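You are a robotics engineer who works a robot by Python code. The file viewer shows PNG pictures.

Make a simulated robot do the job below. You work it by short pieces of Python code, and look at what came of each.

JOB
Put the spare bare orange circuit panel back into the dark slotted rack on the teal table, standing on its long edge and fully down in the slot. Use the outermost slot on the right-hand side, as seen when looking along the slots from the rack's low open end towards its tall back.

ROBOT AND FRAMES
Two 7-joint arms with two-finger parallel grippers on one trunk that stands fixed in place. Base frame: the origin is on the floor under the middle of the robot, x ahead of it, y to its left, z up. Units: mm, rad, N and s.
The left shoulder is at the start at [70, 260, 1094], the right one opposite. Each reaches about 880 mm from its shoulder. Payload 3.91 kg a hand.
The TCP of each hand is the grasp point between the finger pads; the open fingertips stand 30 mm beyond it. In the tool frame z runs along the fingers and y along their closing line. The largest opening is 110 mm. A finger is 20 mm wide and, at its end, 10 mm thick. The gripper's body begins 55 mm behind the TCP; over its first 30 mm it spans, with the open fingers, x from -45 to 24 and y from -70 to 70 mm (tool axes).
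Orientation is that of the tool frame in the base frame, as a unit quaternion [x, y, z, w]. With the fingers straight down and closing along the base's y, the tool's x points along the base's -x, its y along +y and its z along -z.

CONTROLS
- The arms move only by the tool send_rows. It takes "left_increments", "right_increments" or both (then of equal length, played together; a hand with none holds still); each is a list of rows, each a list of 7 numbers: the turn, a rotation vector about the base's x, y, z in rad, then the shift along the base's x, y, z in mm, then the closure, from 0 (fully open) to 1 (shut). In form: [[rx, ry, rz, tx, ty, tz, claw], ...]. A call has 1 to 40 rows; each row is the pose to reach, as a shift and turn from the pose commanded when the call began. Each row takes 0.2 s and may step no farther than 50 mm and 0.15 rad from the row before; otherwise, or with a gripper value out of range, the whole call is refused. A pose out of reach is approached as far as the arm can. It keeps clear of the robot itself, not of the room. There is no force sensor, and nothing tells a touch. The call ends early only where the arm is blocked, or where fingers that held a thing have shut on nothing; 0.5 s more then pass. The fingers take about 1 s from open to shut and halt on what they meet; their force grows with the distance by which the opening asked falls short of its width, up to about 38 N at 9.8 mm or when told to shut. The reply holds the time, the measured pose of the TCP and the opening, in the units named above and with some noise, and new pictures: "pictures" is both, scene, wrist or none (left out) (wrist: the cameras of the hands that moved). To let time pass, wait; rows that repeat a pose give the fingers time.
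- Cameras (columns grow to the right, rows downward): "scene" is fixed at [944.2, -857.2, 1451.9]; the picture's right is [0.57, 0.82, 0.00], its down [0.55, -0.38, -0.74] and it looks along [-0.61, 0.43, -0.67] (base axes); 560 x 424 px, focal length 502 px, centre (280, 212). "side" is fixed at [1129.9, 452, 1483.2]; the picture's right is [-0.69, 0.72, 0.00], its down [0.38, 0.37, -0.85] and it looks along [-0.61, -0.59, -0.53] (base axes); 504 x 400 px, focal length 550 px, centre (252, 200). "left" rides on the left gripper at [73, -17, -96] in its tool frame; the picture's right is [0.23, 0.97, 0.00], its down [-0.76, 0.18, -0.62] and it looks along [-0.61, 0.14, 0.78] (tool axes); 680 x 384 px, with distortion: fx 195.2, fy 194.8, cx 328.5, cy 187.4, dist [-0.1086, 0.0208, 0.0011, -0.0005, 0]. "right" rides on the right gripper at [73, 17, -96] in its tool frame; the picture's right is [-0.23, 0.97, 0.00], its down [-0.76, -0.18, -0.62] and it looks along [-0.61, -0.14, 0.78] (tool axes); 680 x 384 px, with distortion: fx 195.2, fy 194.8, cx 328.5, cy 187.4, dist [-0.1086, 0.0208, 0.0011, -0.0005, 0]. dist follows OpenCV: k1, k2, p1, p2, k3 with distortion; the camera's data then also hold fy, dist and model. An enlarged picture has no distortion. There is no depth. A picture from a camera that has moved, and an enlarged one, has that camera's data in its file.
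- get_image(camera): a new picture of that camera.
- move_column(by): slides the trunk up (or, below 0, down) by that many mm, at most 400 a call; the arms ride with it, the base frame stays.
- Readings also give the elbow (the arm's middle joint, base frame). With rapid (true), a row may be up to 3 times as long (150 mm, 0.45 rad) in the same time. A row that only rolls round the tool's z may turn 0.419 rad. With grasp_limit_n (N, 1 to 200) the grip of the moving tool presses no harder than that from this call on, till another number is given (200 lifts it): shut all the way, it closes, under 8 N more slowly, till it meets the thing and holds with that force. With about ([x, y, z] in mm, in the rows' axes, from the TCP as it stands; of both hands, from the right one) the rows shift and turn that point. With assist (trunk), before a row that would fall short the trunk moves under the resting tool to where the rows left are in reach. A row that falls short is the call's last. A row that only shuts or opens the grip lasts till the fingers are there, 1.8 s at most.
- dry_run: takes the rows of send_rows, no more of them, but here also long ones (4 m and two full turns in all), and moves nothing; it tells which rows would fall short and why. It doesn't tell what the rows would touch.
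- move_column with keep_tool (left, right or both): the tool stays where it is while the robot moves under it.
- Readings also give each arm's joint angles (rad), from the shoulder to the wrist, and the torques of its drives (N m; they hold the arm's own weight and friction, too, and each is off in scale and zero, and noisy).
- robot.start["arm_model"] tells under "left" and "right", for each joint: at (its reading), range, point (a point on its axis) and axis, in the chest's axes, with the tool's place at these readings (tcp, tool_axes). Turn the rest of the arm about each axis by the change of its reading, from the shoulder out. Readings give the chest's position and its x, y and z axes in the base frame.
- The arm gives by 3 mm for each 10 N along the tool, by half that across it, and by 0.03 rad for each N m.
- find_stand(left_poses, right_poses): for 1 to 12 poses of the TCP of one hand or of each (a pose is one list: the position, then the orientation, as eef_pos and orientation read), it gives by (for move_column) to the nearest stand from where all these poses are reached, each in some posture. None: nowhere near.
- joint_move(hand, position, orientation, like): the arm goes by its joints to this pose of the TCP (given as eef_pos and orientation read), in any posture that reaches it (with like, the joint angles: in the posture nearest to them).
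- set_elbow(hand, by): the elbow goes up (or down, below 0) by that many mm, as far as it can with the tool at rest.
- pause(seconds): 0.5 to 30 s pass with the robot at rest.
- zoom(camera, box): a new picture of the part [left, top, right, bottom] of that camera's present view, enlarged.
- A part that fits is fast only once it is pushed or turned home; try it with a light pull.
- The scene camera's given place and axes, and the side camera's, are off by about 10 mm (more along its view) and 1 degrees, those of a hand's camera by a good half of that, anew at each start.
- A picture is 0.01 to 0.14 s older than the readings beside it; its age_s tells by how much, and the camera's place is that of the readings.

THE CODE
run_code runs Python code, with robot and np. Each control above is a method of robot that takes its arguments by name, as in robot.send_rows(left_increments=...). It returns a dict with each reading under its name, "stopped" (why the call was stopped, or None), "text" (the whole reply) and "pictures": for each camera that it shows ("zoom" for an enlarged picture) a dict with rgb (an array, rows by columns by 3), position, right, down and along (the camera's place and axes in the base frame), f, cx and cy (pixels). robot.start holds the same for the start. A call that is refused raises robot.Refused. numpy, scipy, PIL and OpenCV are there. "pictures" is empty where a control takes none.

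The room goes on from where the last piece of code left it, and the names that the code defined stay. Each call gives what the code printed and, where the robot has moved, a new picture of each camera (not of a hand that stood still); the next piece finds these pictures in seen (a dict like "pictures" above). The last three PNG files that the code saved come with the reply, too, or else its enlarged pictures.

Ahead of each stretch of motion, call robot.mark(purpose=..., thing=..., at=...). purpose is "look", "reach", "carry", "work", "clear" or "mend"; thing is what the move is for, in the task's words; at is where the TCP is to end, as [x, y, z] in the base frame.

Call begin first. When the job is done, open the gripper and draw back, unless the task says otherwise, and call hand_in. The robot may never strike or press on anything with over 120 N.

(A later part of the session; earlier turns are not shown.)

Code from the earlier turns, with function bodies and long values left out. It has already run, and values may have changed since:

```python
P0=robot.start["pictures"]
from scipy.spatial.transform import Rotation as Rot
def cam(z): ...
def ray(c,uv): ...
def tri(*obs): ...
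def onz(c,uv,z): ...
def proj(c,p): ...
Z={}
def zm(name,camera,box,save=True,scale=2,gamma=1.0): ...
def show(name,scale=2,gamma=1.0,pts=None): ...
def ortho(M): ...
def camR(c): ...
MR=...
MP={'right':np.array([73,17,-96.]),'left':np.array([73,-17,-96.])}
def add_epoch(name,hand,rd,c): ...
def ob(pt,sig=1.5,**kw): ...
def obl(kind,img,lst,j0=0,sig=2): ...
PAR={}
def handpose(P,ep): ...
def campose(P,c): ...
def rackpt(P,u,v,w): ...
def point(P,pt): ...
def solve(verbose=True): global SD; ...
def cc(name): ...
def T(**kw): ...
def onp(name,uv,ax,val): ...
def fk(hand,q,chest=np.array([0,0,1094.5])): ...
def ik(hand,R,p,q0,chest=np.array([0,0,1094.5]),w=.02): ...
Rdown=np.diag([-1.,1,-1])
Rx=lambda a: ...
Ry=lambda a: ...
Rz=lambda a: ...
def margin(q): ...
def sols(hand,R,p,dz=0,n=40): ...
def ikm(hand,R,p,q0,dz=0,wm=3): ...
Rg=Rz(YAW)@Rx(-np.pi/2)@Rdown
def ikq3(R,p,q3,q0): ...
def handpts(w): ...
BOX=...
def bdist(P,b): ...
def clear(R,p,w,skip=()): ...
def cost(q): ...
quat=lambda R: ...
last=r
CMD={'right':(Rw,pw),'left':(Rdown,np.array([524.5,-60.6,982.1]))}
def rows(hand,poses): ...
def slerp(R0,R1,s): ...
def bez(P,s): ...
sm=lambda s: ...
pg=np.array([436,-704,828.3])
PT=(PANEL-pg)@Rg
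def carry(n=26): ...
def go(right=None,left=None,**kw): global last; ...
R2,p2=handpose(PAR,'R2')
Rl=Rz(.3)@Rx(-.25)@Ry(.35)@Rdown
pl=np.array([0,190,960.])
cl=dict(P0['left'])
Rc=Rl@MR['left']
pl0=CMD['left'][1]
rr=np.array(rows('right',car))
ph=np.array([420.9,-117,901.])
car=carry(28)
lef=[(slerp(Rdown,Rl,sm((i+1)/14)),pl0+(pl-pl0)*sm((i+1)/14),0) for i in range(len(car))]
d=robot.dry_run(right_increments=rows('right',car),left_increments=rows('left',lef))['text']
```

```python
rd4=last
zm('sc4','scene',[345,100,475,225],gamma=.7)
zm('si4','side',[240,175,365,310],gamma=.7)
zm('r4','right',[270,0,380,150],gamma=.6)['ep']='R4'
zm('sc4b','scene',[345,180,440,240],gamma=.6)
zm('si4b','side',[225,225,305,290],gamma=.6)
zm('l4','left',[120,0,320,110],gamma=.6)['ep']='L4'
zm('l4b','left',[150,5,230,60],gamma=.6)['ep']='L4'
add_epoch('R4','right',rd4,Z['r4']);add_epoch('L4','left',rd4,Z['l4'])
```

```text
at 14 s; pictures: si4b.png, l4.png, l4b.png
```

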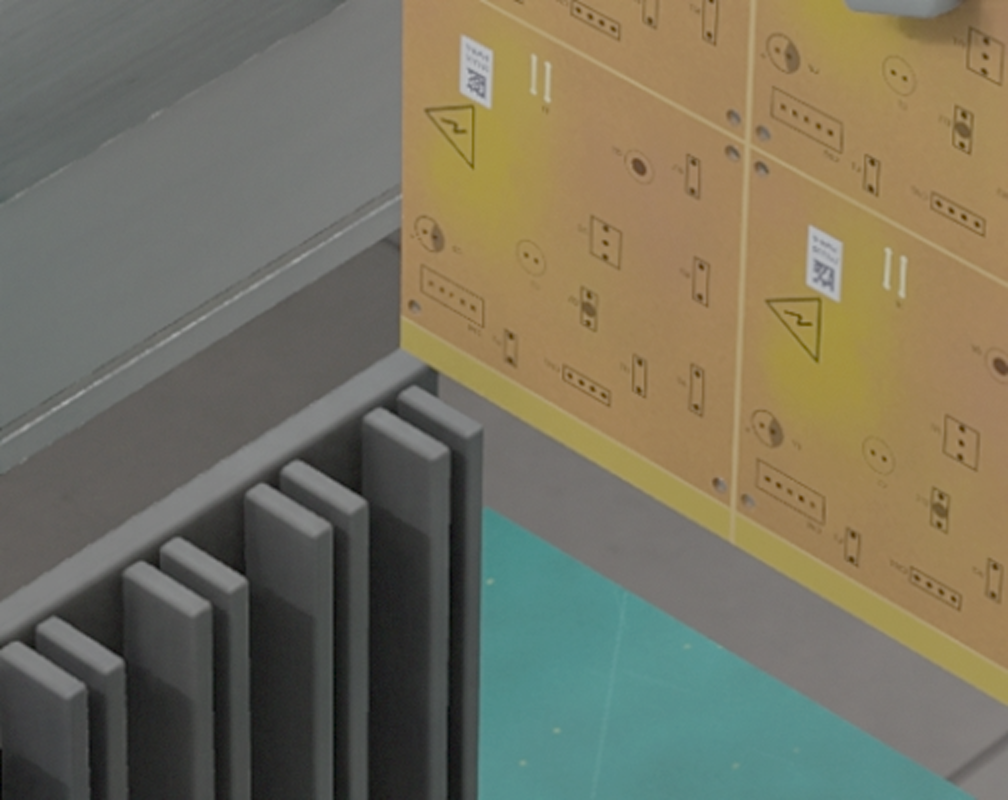

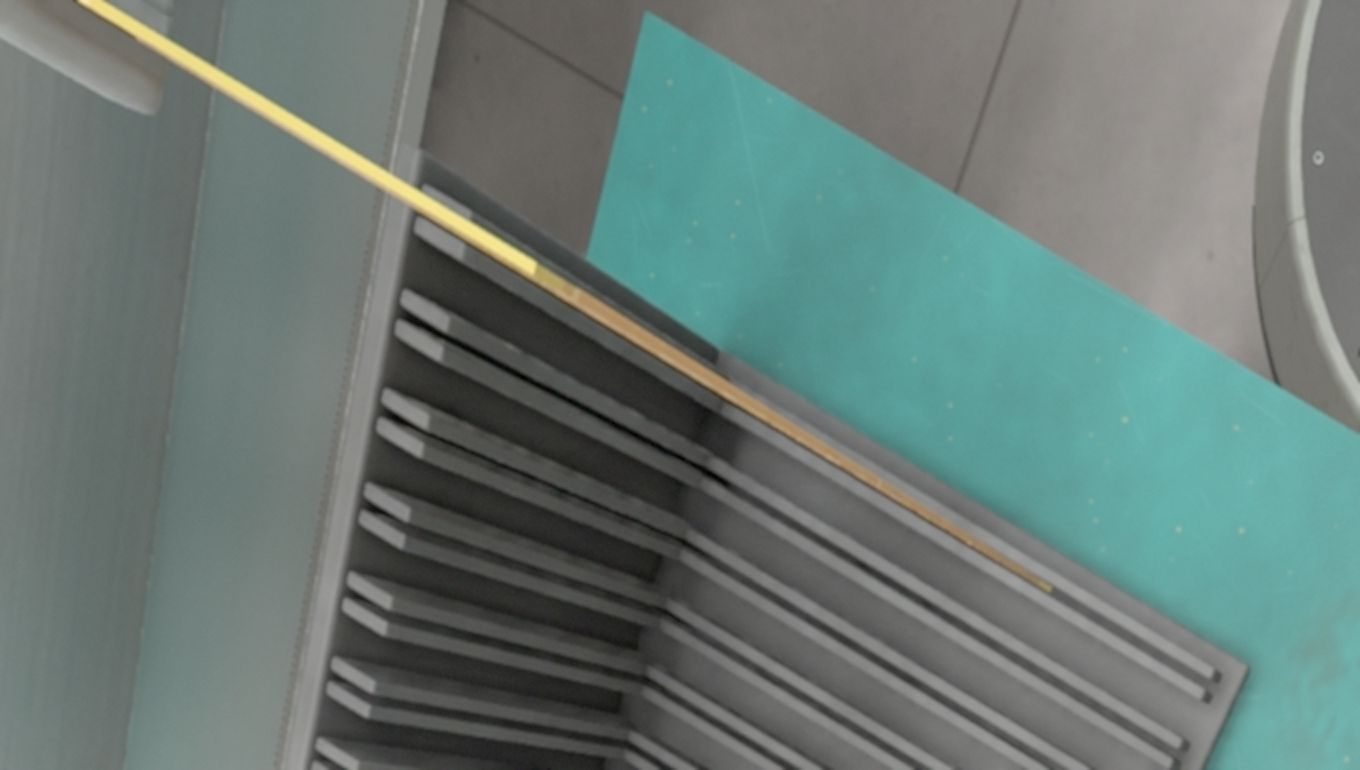

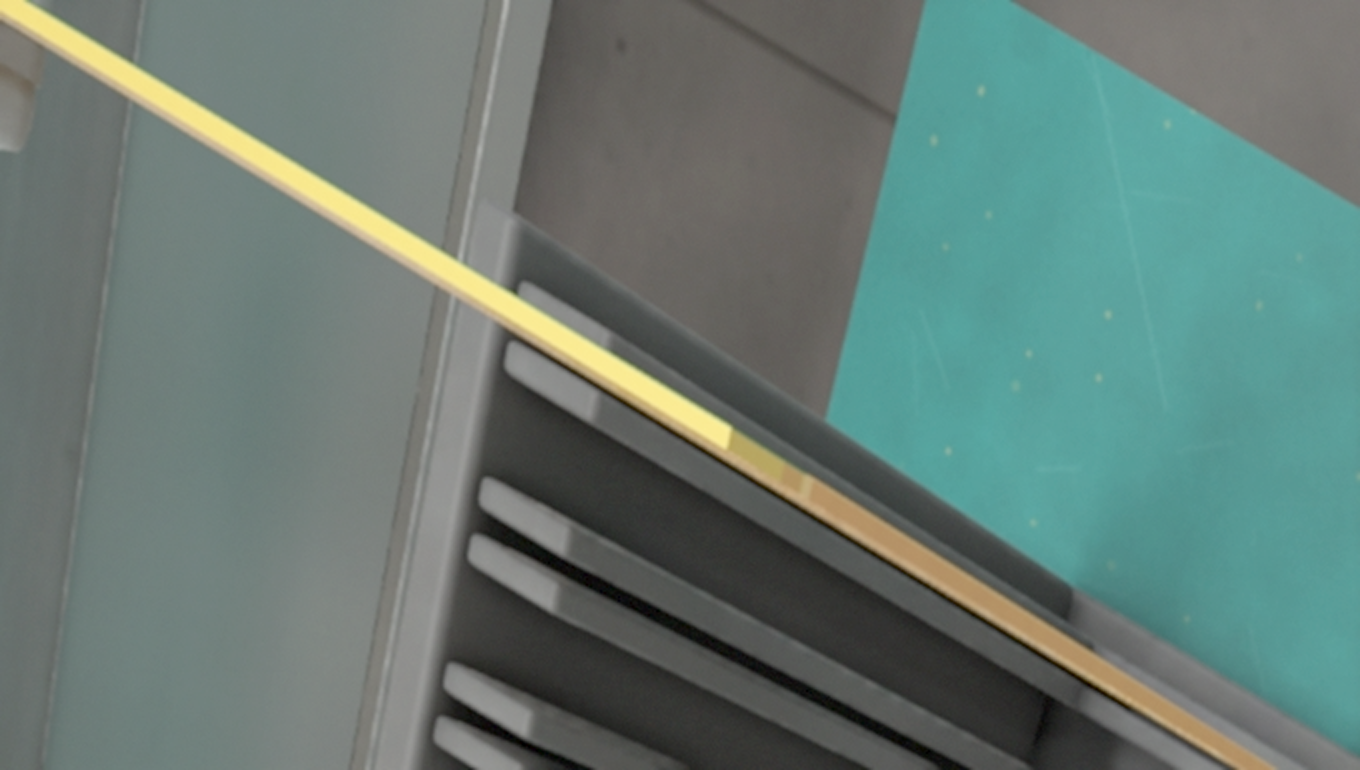

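View /workdir/runs/start0/sc4.png

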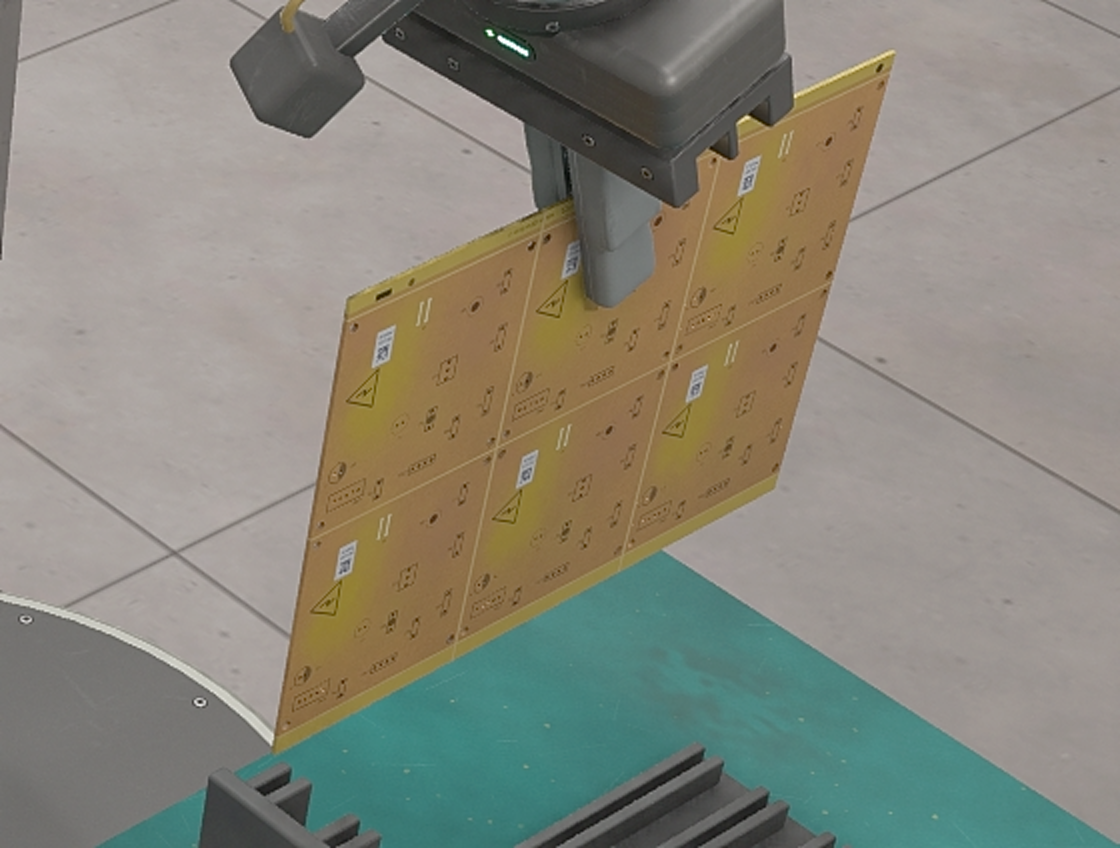

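View /workdir/runs/start0/si4.png

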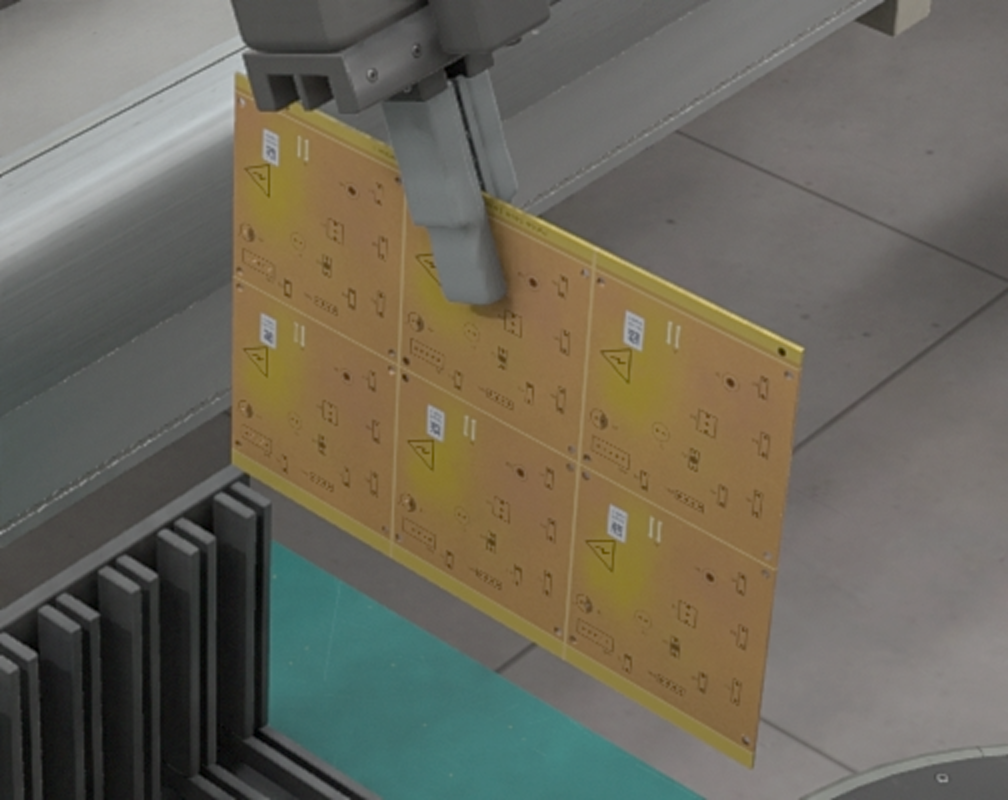

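View /workdir/runs/start0/r4.png

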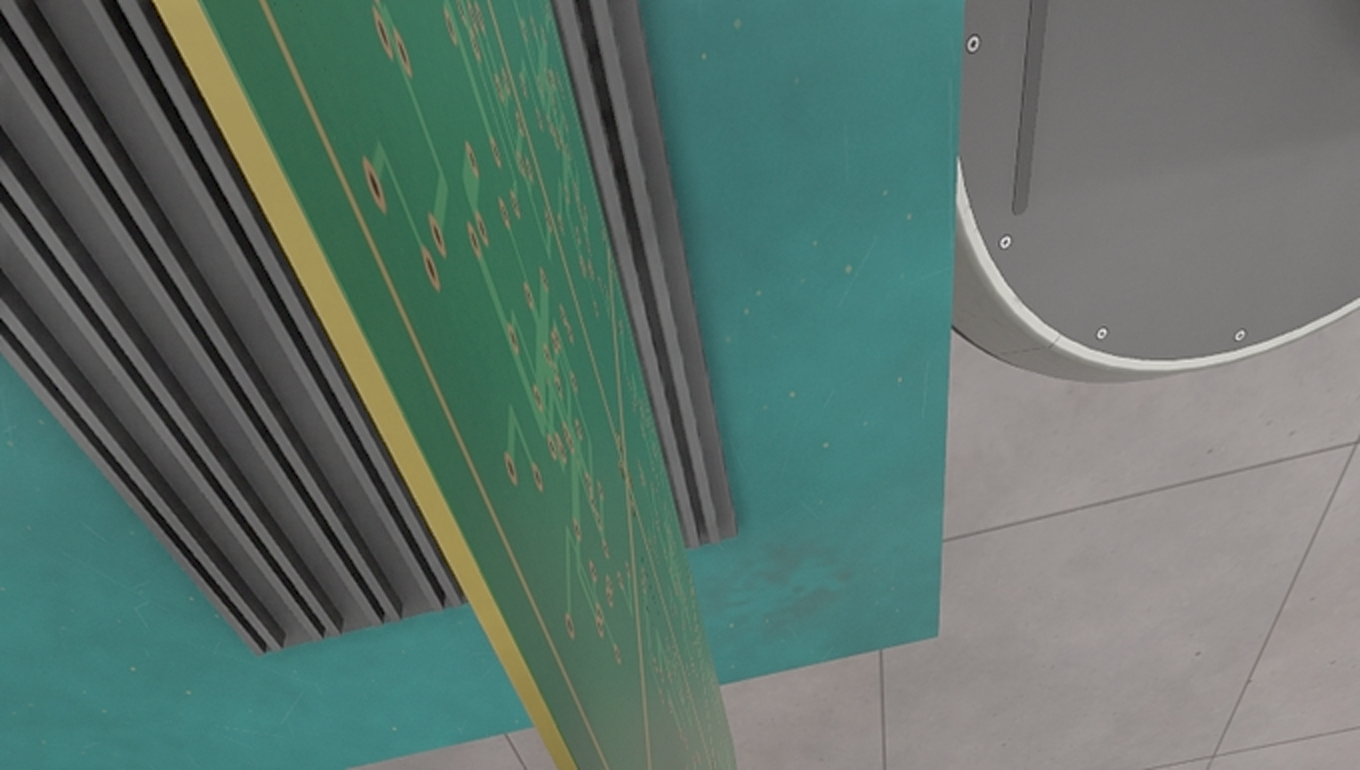

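View /workdir/runs/start0/sc4b.png

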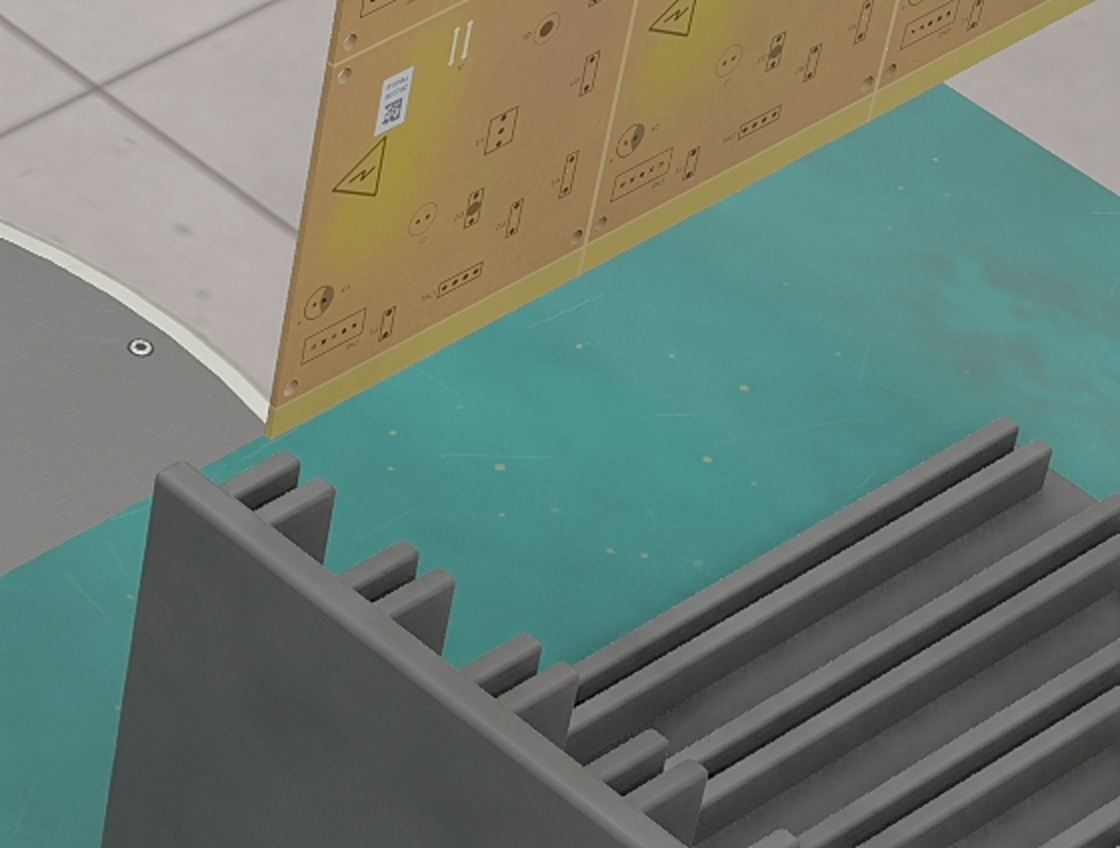

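```python
ob('A4',sc4b=(271,438),si4b=(400,346),sc4=(275,755),si4=(232,462))
ob('B4',sc4=(349,299),si4=(235,73))
ob('C4',sc4=(896,53),si4=(800,350),l4=(533,274))
ob('D4',sc4=(775,487),si4=(751,768),l4=(1050,592))
ob('X14',sc4=(497,448),si4=(398,365),si4b=(748,143));ob('X24',sc4=(670,361),si4=(578,463))
obl('E','l4',[(1217,675),(1206,697),(1185,745),(1174,766)])
obl('V','l4b',[(611,340),(594,408),(568,546),(555,600)],sig=4);obl('V','l4b',[(530,722)],4,sig=4)
obl('V','l4',[(429,414),(423,442),(409,509),(403,535),(391,597),(386,622),(374,681),(369,705)],4)
obl('V','si4b',[(474,431),(441,453),(360,505),(324,528),(240,584),(203,607),(116,664),(78,688)],sig=3)
obl('V','sc4b',[(291,457),(327,483),(411,545),(447,572),(533,638),(571,666)],sig=3)
obl('E','sc4b',[(1010,421),(1044,443)],sig=3)
obl('E','r4',[(715,541),(692,546)]);obl('E','r4',[(277,647),(256,651)],14,sig=4)
solve(False)
def rk(p):
    r=PAR['rack'];d=np.array(p)-rackpt(PAR,r[5]/2,0,0);return d@Rz(r[3])
print(PAR['rack'],PAR['rack'][3])
for k in ('A4','B4','C4','D4','X14','X24'): print(k,PAR['p'+k],rk(PAR['p'+k]))
R4,p4=handpose(PAR,'R4');print(p4,rk(p4),rk(cc('l4')['position']))
zt=PAR['rack'][2]+PAR['rack'][7]
print('rib roots',[rk(onp('si4b',uv,2,zt)) for uv in ((398,396),(413,387),(364,417),(380,407),(467,436),(483,426),(433,458),(449,448))])
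print('wall',[rk(onp('si4b',uv,2,zt)) for uv in ((436,366),(340,428))])
print('bottom edge from right cam',[rk(onp('r4',uv,2,PAR['pD4'][2])) for uv in ((553,0),(620,272),(687,548))])
print('base',rk(T(si_rack=(968,561),l_rack=(1088,217),r_rack=(997,54),l4=(1247,665))[0]))
```

```text
rms 0.48900308500553885
out ('V', 2) l4b [ 0.43 -2.99]
[416.93  24.05 616.3   -0.    29.96   9.01 230.26 111.  ] -0.0026391688700230557
A4 [ 421.8  -219.26  742.19] [   1.01 -243.3   125.89]
B4 [ 421.38 -219.2   909.92] [   0.59 -243.24  293.62]
C4 [423.41  15.99 909.72] [  1.99  -8.05 293.42]
D4 [423.06  16.11 742.35] [  1.64  -7.93 126.05]
X14 [ 422.22 -140.55  825.96] [   1.22 -164.59  209.66]
X24 [422.74 -62.25 825.9 ] [  1.53 -86.29 209.6 ]
[ 420.72 -115.03  901.99] [  -0.35 -139.07  285.69] [  3.38 170.42 457.82]
rib roots [array([  -2.25, -246.75,  111.  ]), array([  -6.05, -246.63,  111.  ]), array([   6.42, -246.91,  111.  ]), array([   2.32, -246.86,  111.  ]), array([  -2.43, -229.88,  111.  ]), array([  -6.53, -229.8 ,  111.  ]), array([   6.39, -229.92,  111.  ]), array([   2.32, -229.83,  111.  ])]
wall [array([ -13.45, -247.9 ,  111.  ]), array([  11.71, -247.79,  111.  ])]
bottom edge from right cam [array([  -1.81, -198.27,  126.05]), array([  -1.84, -157.2 ,  126.05]), array([ -1.64, -89.64, 126.05])]
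base [-14.44   7.51 -12.23]
at 14 s; pictures: none, as the robot has not moved
```

```python
Rh=car[-1][0];Ri=Rz(.002)@Rh
pi_=ph+[-.6,-1.5,0]
robot.mark(purpose="carry",thing="spare bare orange circuit panel",at=[420.3,-118.5,762.8])
go(right=[(Ri,pi_+[0,0,-dz],1) for dz in (4,9,14,19,25,30)])
def look(tag):
    zm('sc'+tag,'scene',[345,140,475,250],gamma=.7)
    zm('si'+tag,'side',[225,215,365,375],gamma=.7)
    zm('l'+tag,'left',[160,10,310,108],gamma=.6)['ep']='L4'
look('5')
```

```text
clock: 15.1
left_eef_pos: [462.9, 191.8, 960.3]
left_orientation: [-0.123, 0.97, -0.146, -0.152]
left_gripper_width: 109.8
left_joint angles: [2.251, 0.55, -2.295, 1.916, -0.754, 0.763, -3.012]
left_joint torques: [19.3, -2.78, 7.2, -2.67, 0.56, 0.2, -0.2]
left_elbow: [343.1, 435.5, 1287.7]
right_eef_pos: [420.5, -119.5, 870.2]
right_orientation: [-0.693, 0.695, 0.135, 0.135]
right_gripper_width: 0.6
right_joint angles: [1.894, 0.574, -1.948, 2.238, -0.867, 0.065, 1.662]
right_joint torques: [17.91, -0.84, 5.14, -0.38, 1.0, -0.05, -0.13]
right_elbow: [388.8, -441.5, 1186.6]
right joints allow a turn about the tool's z of: [1.222, -4.538]
trunk travel left (down, up): [-604.0, 336.0]
chest position: [-0.5, 0.3, 1093.9]
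chest axes: [[1.0, 0.0, -0.0003], [0.0, 1.0, 0.0], [0.0003, 0.0, 1.0]]
STOPPED None
at 15 s; pictures: scene, right, side, sc5.png, si5.png, l5.png
```

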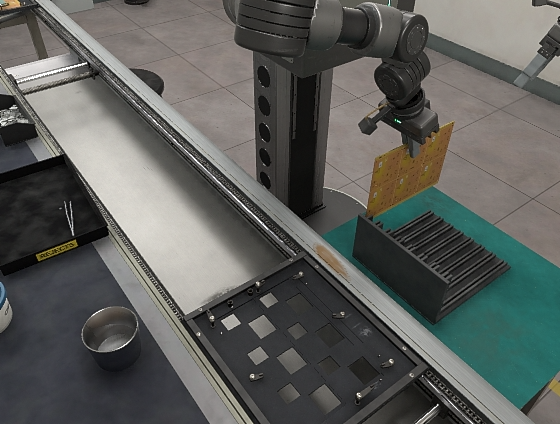

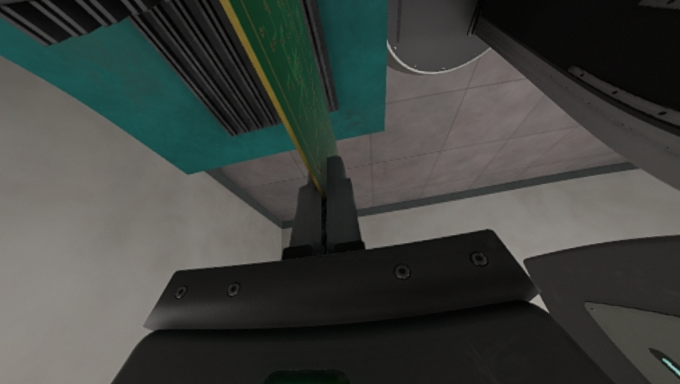

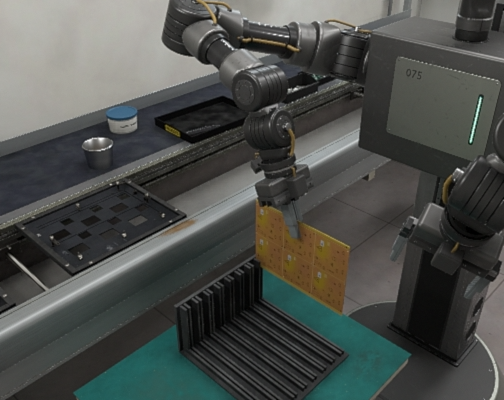

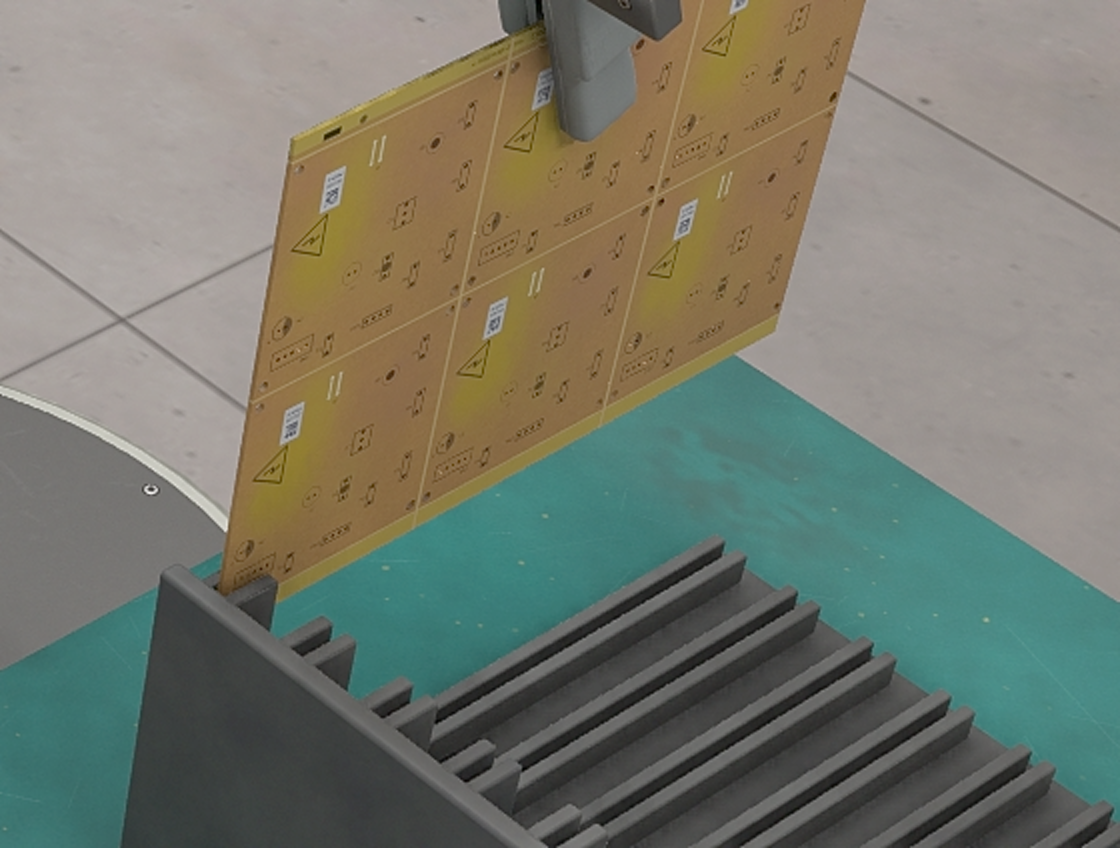

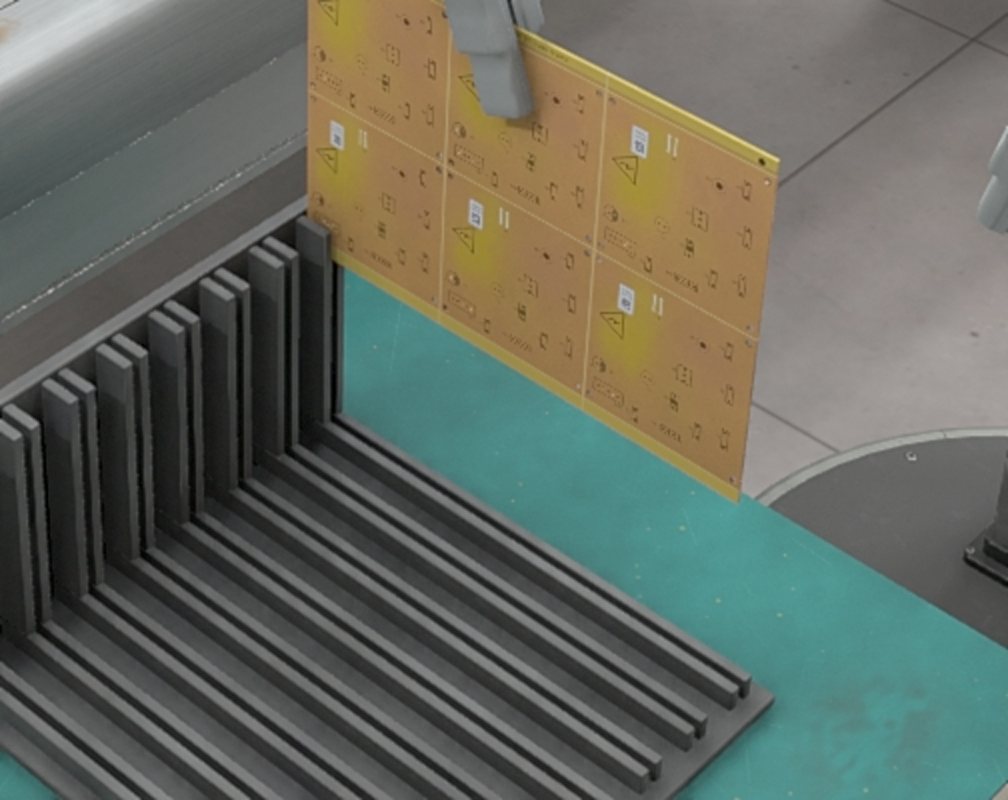

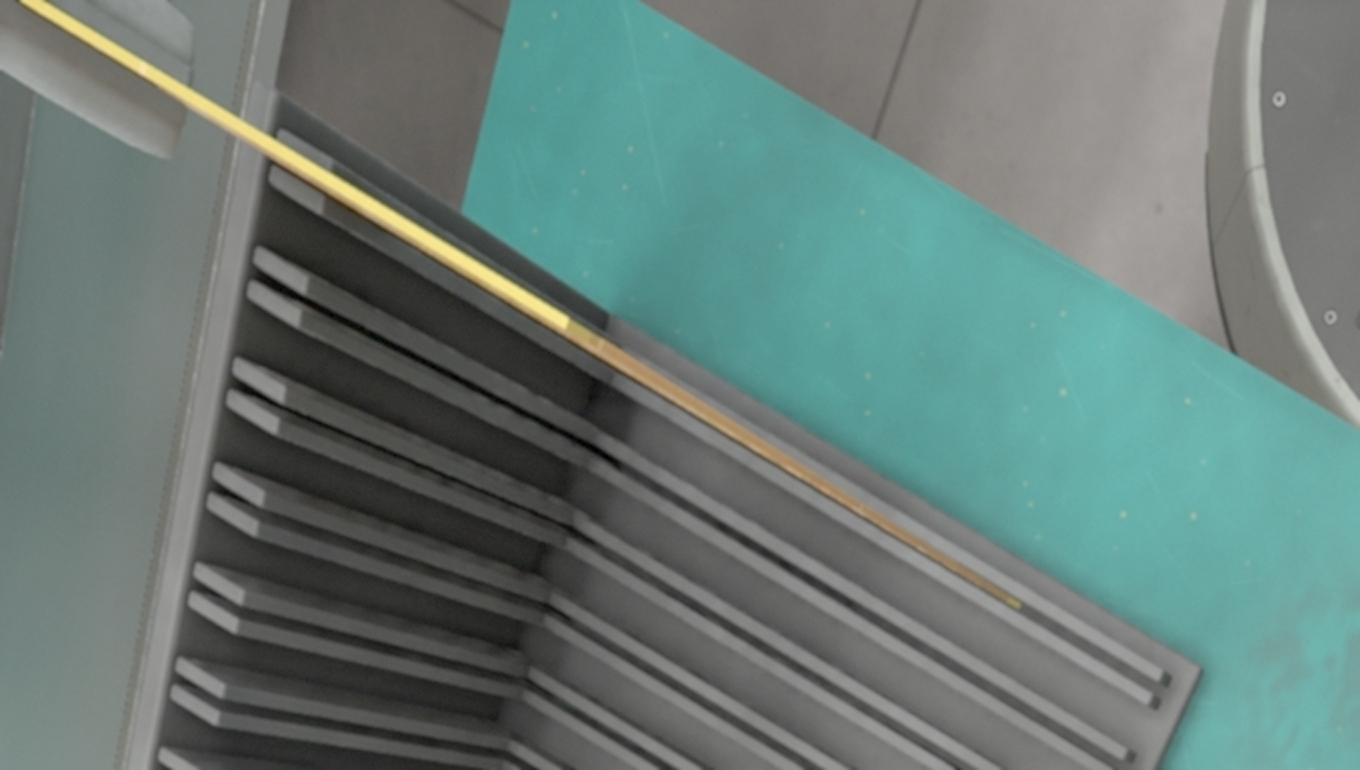

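```python
for nm,kw in dict(D=dict(sc5=(774,332),si5=(737,503)),X1=dict(sc5=(461,296),si5=(445,168)),X2=dict(sc5=(656,195),si5=(593,251))).items():
    p,e=T(**kw);print(nm,rk(p),e,rk(p)-rk(PAR['p'+nm+'4']))
print('rack check',rk(T(sc5=(720,540),si5=(746,678))[0]),rk(T(sc5=(272,578),si5=(325,233))[0]))
```

```text
D [  1.13 -11.01  94.29] [0.3 0.3] [ -0.51  -3.08 -31.75]
X1 [   1.1  -167.41  178.15] [0.28 0.28] [ -0.11  -2.81 -31.51]
X2 [  1.57 -89.05 178.6 ] [0.49 0.49] [  0.04  -2.76 -31.  ]
rack check [-4.24 -0.21  0.34] [   5.16 -231.04  111.52]
at 15 s; pictures: none, as the robot has not moved
```

```python
p5=pi_+[0,0,-30];p6=p5+[-.2,.6,-89]
go(right=[(Ri,p5+(p6-p5)*sm(s),1) for s in np.linspace(0,1,10)[1:]])
def look(tag):
    zm('sc'+tag,'scene',[345,150,465,250],gamma=.7)
    zm('si'+tag,'side',[235,230,365,370],gamma=.7)
    zm('l'+tag,'left',[215,40,310,105],gamma=.6)['ep']='L4'
look('6')
```

```text
clock: 17.2
left_eef_pos: [463.0, 191.8, 960.2]
left_orientation: [-0.123, 0.97, -0.146, -0.152]
left_gripper_width: 109.8
left_joint angles: [2.25, 0.55, -2.295, 1.916, -0.752, 0.761, -3.012]
left_joint torques: [19.54, -2.82, 7.05, -2.64, 0.55, 0.25, -0.15]
left_elbow: [343.1, 435.5, 1287.7]
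right_eef_pos: [420.2, -116.3, 781.4]
right_orientation: [-0.693, 0.695, 0.135, 0.135]
right_gripper_width: 0.6
right_joint angles: [1.688, 0.543, -2.025, 2.159, -0.801, -0.119, 1.524]
right_joint torques: [18.55, -0.29, 5.31, 1.47, 1.0, 0.11, -0.01]
right_elbow: [407.7, -433.0, 1117.0]
right joints allow a turn about the tool's z of: [1.396, -4.538]
trunk travel left (down, up): [-604.0, 336.0]
chest position: [-0.5, 0.3, 1094.3]
chest axes: [[1.0, 0.0, -0.0003], [0.0, 1.0, 0.0], [0.0003, 0.0, 1.0]]
STOPPED None
at 17 s; pictures: scene, right, side, sc6.png, si6.png, l6.png
```

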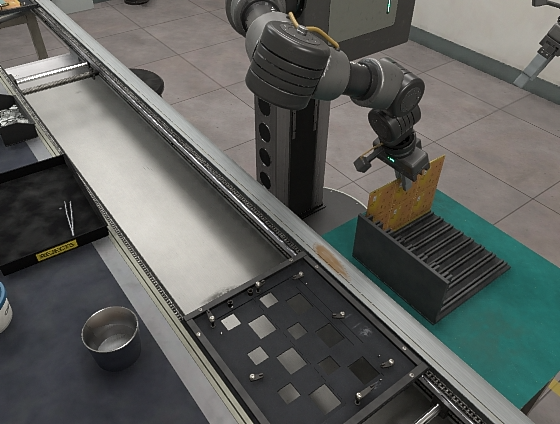

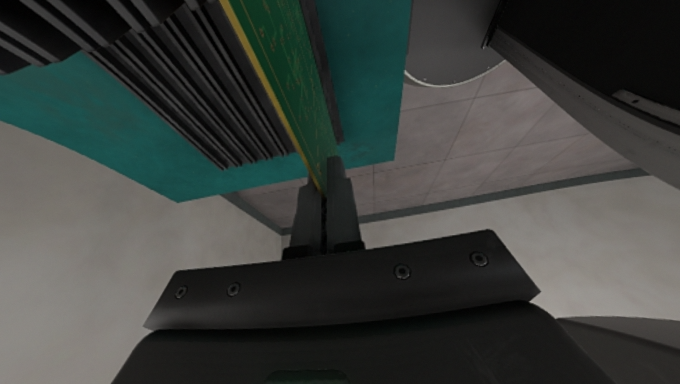

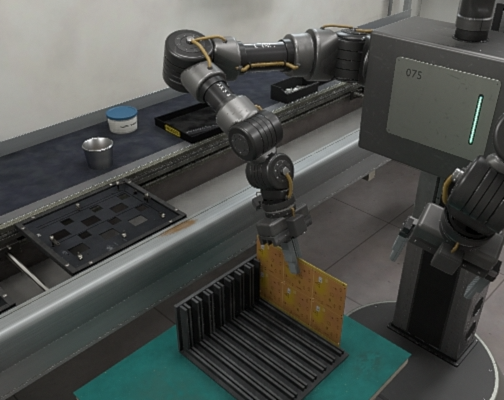

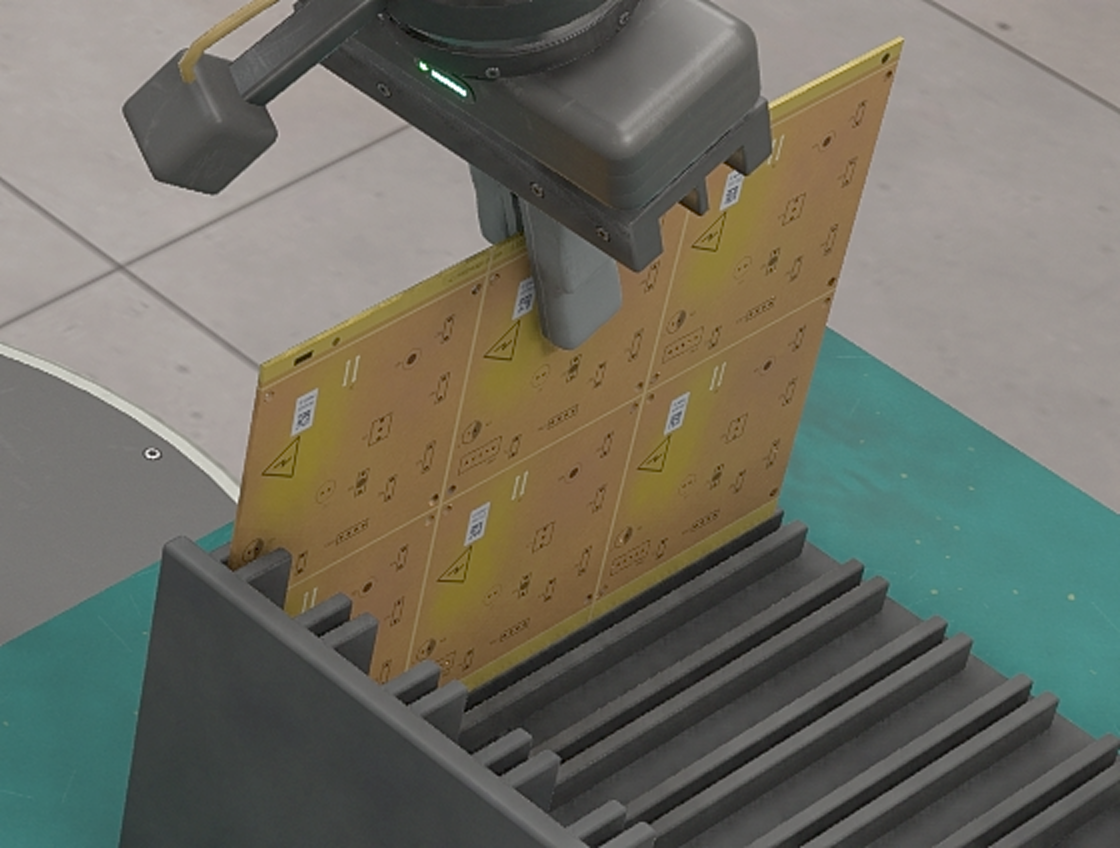

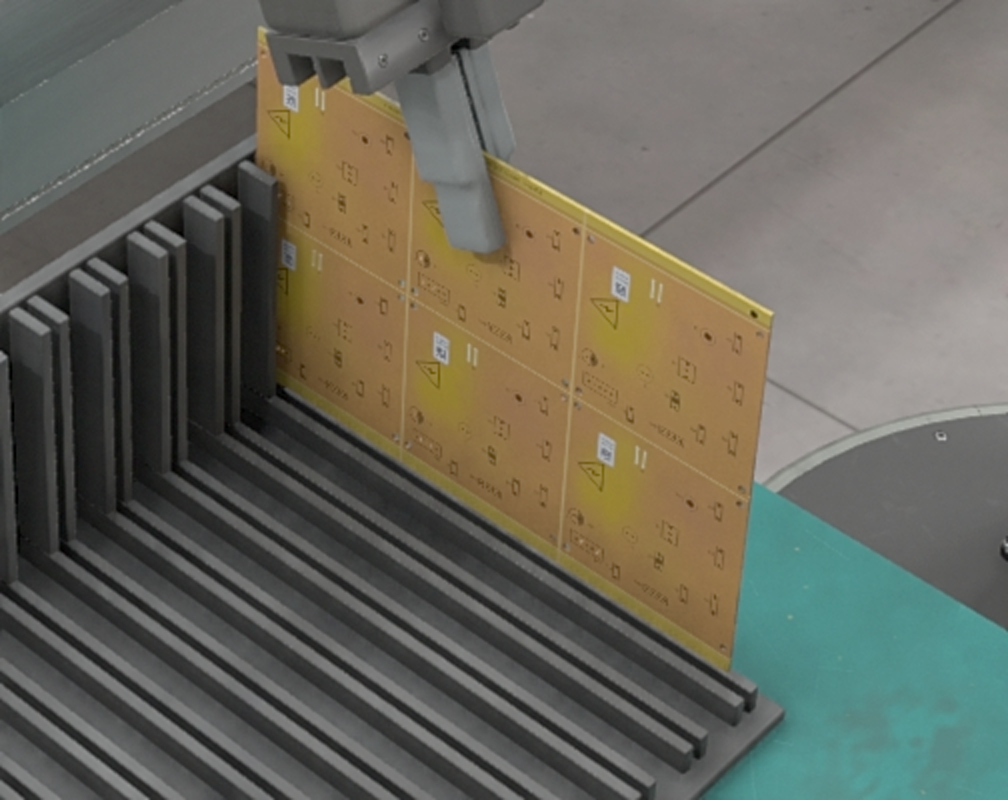

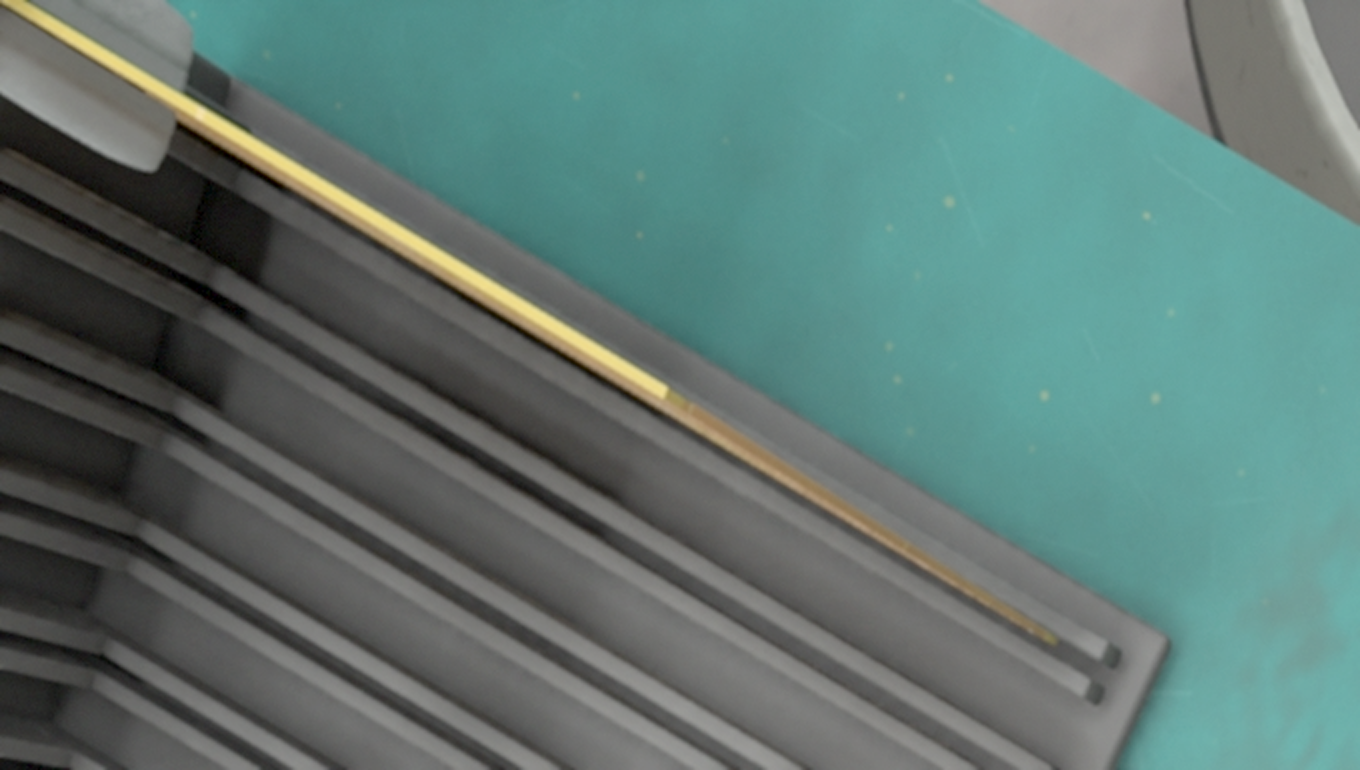

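```python
M6={}
for nm,kw in dict(D=dict(sc6=(773,514),si6=(727,671)),C=dict(sc6=(904,41),si6=(771,313)),B=dict(sc6=(263,366),si6=(258,28)),X1=dict(sc6=(441,503),si6=(407,294)),X2=dict(sc6=(646,390),si6=(571,394))).items():
    p,e=T(**kw);M6[nm]=p;print(nm,rk(p),e,rk(p)-rk(PAR['p'+nm+'4']))
z0=PAR['rack'][2]
print([rk(onp('l6',uv,2,z0)) for uv in ((1106,651),(1088,687))],rk(onp('l6',(1057,642),2,z0+5.5)))
zm('l6b','left',[275,72,310,102],gamma=.6)['ep']='L4'
zm('si6b','side',[310,320,360,365],gamma=.6)
```

```text
D [-0.23 -9.06  6.02] [0.23 0.23] [  -1.87   -1.13 -120.03]
C [ -0.28  -8.87 173.61] [0.66 0.66] [  -2.27   -0.82 -119.81]
B [  -0.8  -244.06  173.77] [0.2 0.2] [  -1.39   -0.82 -119.85]
X1 [  -0.06 -165.53   90.41] [0.02 0.02] [  -1.28   -0.94 -119.25]
X2 [  0.05 -86.64  90.33] [0.19 0.19] [  -1.48   -0.35 -119.27]
[array([-4.72, -0.34,  0.  ]), array([ 4.03, -0.62,  0.  ])] [-0.82 -9.37  5.5 ]
at 17 s; pictures: l6b.png, si6b.png
```

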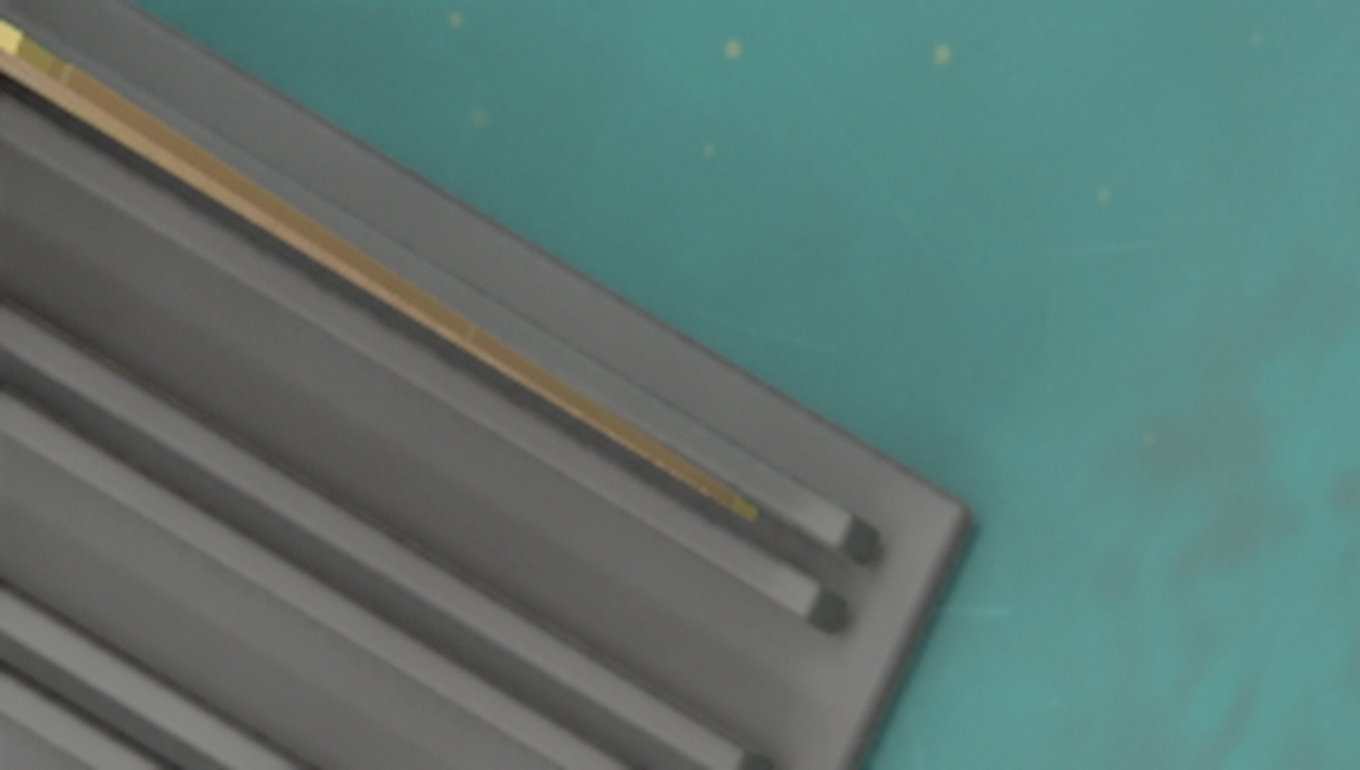

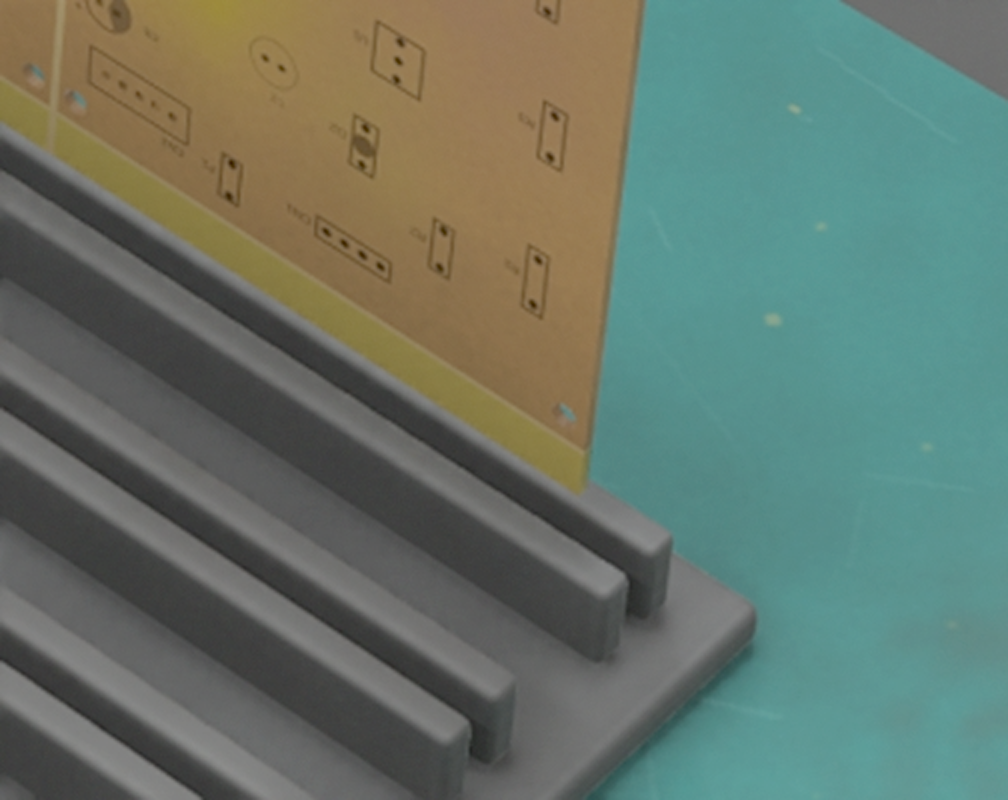

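```python
print(rk(onp('si6b',(614,581),1,PAR['rack'][1])),rk(onp('si6b',(608,657),1,PAR['rack'][1])))
p7=p6+[.7,-.5,-19]
robot.mark(purpose="carry",thing="spare bare orange circuit panel",at=p7.tolist())
go(right=[(Ri,p6+[.7,-.5,-dz],1) for dz in (2.5,6,10,14,17,19)])
zm('sc7','scene',[345,150,465,250],gamma=.7)
zm('si7','side',[235,230,365,370],gamma=.7)
zm('si7b','side',[310,320,360,365],gamma=.6)
```

```text
[3.66 0.02 0.74] [  2.91   0.02 -12.4 ]
clock: 18.6
left_eef_pos: [462.6, 191.1, 959.5]
left_orientation: [-0.123, 0.97, -0.146, -0.152]
left_gripper_width: 109.8
left_joint angles: [2.25, 0.55, -2.295, 1.916, -0.752, 0.761, -3.012]
left_joint torques: [18.74, -2.66, 7.13, -2.42, 0.6, 0.16, -0.17]
left_elbow: [343.1, 435.5, 1287.7]
right_eef_pos: [421.7, -120.1, 764.8]
right_orientation: [-0.693, 0.695, 0.135, 0.136]
right_gripper_width: 0.6
right_joint angles: [1.648, 0.545, -2.033, 2.129, -0.787, -0.138, 1.482]
right_joint torques: [16.32, 0.25, 3.51, 1.63, 0.58, -0.01, -0.09]
right_elbow: [407.3, -434.6, 1106.7]
right joints allow a turn about the tool's z of: [1.571, -4.538]
trunk travel left (down, up): [-604.0, 336.0]
chest position: [0.2, 0.8, 1093.5]
chest axes: [[1.0, 0.0, 0.0003], [0.0, 1.0, -0.0001], [-0.0003, 0.0001, 1.0]]
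STOPPED None
at 19 s; pictures: scene, right, side, sc7.png, si7.png, si7b.png
```

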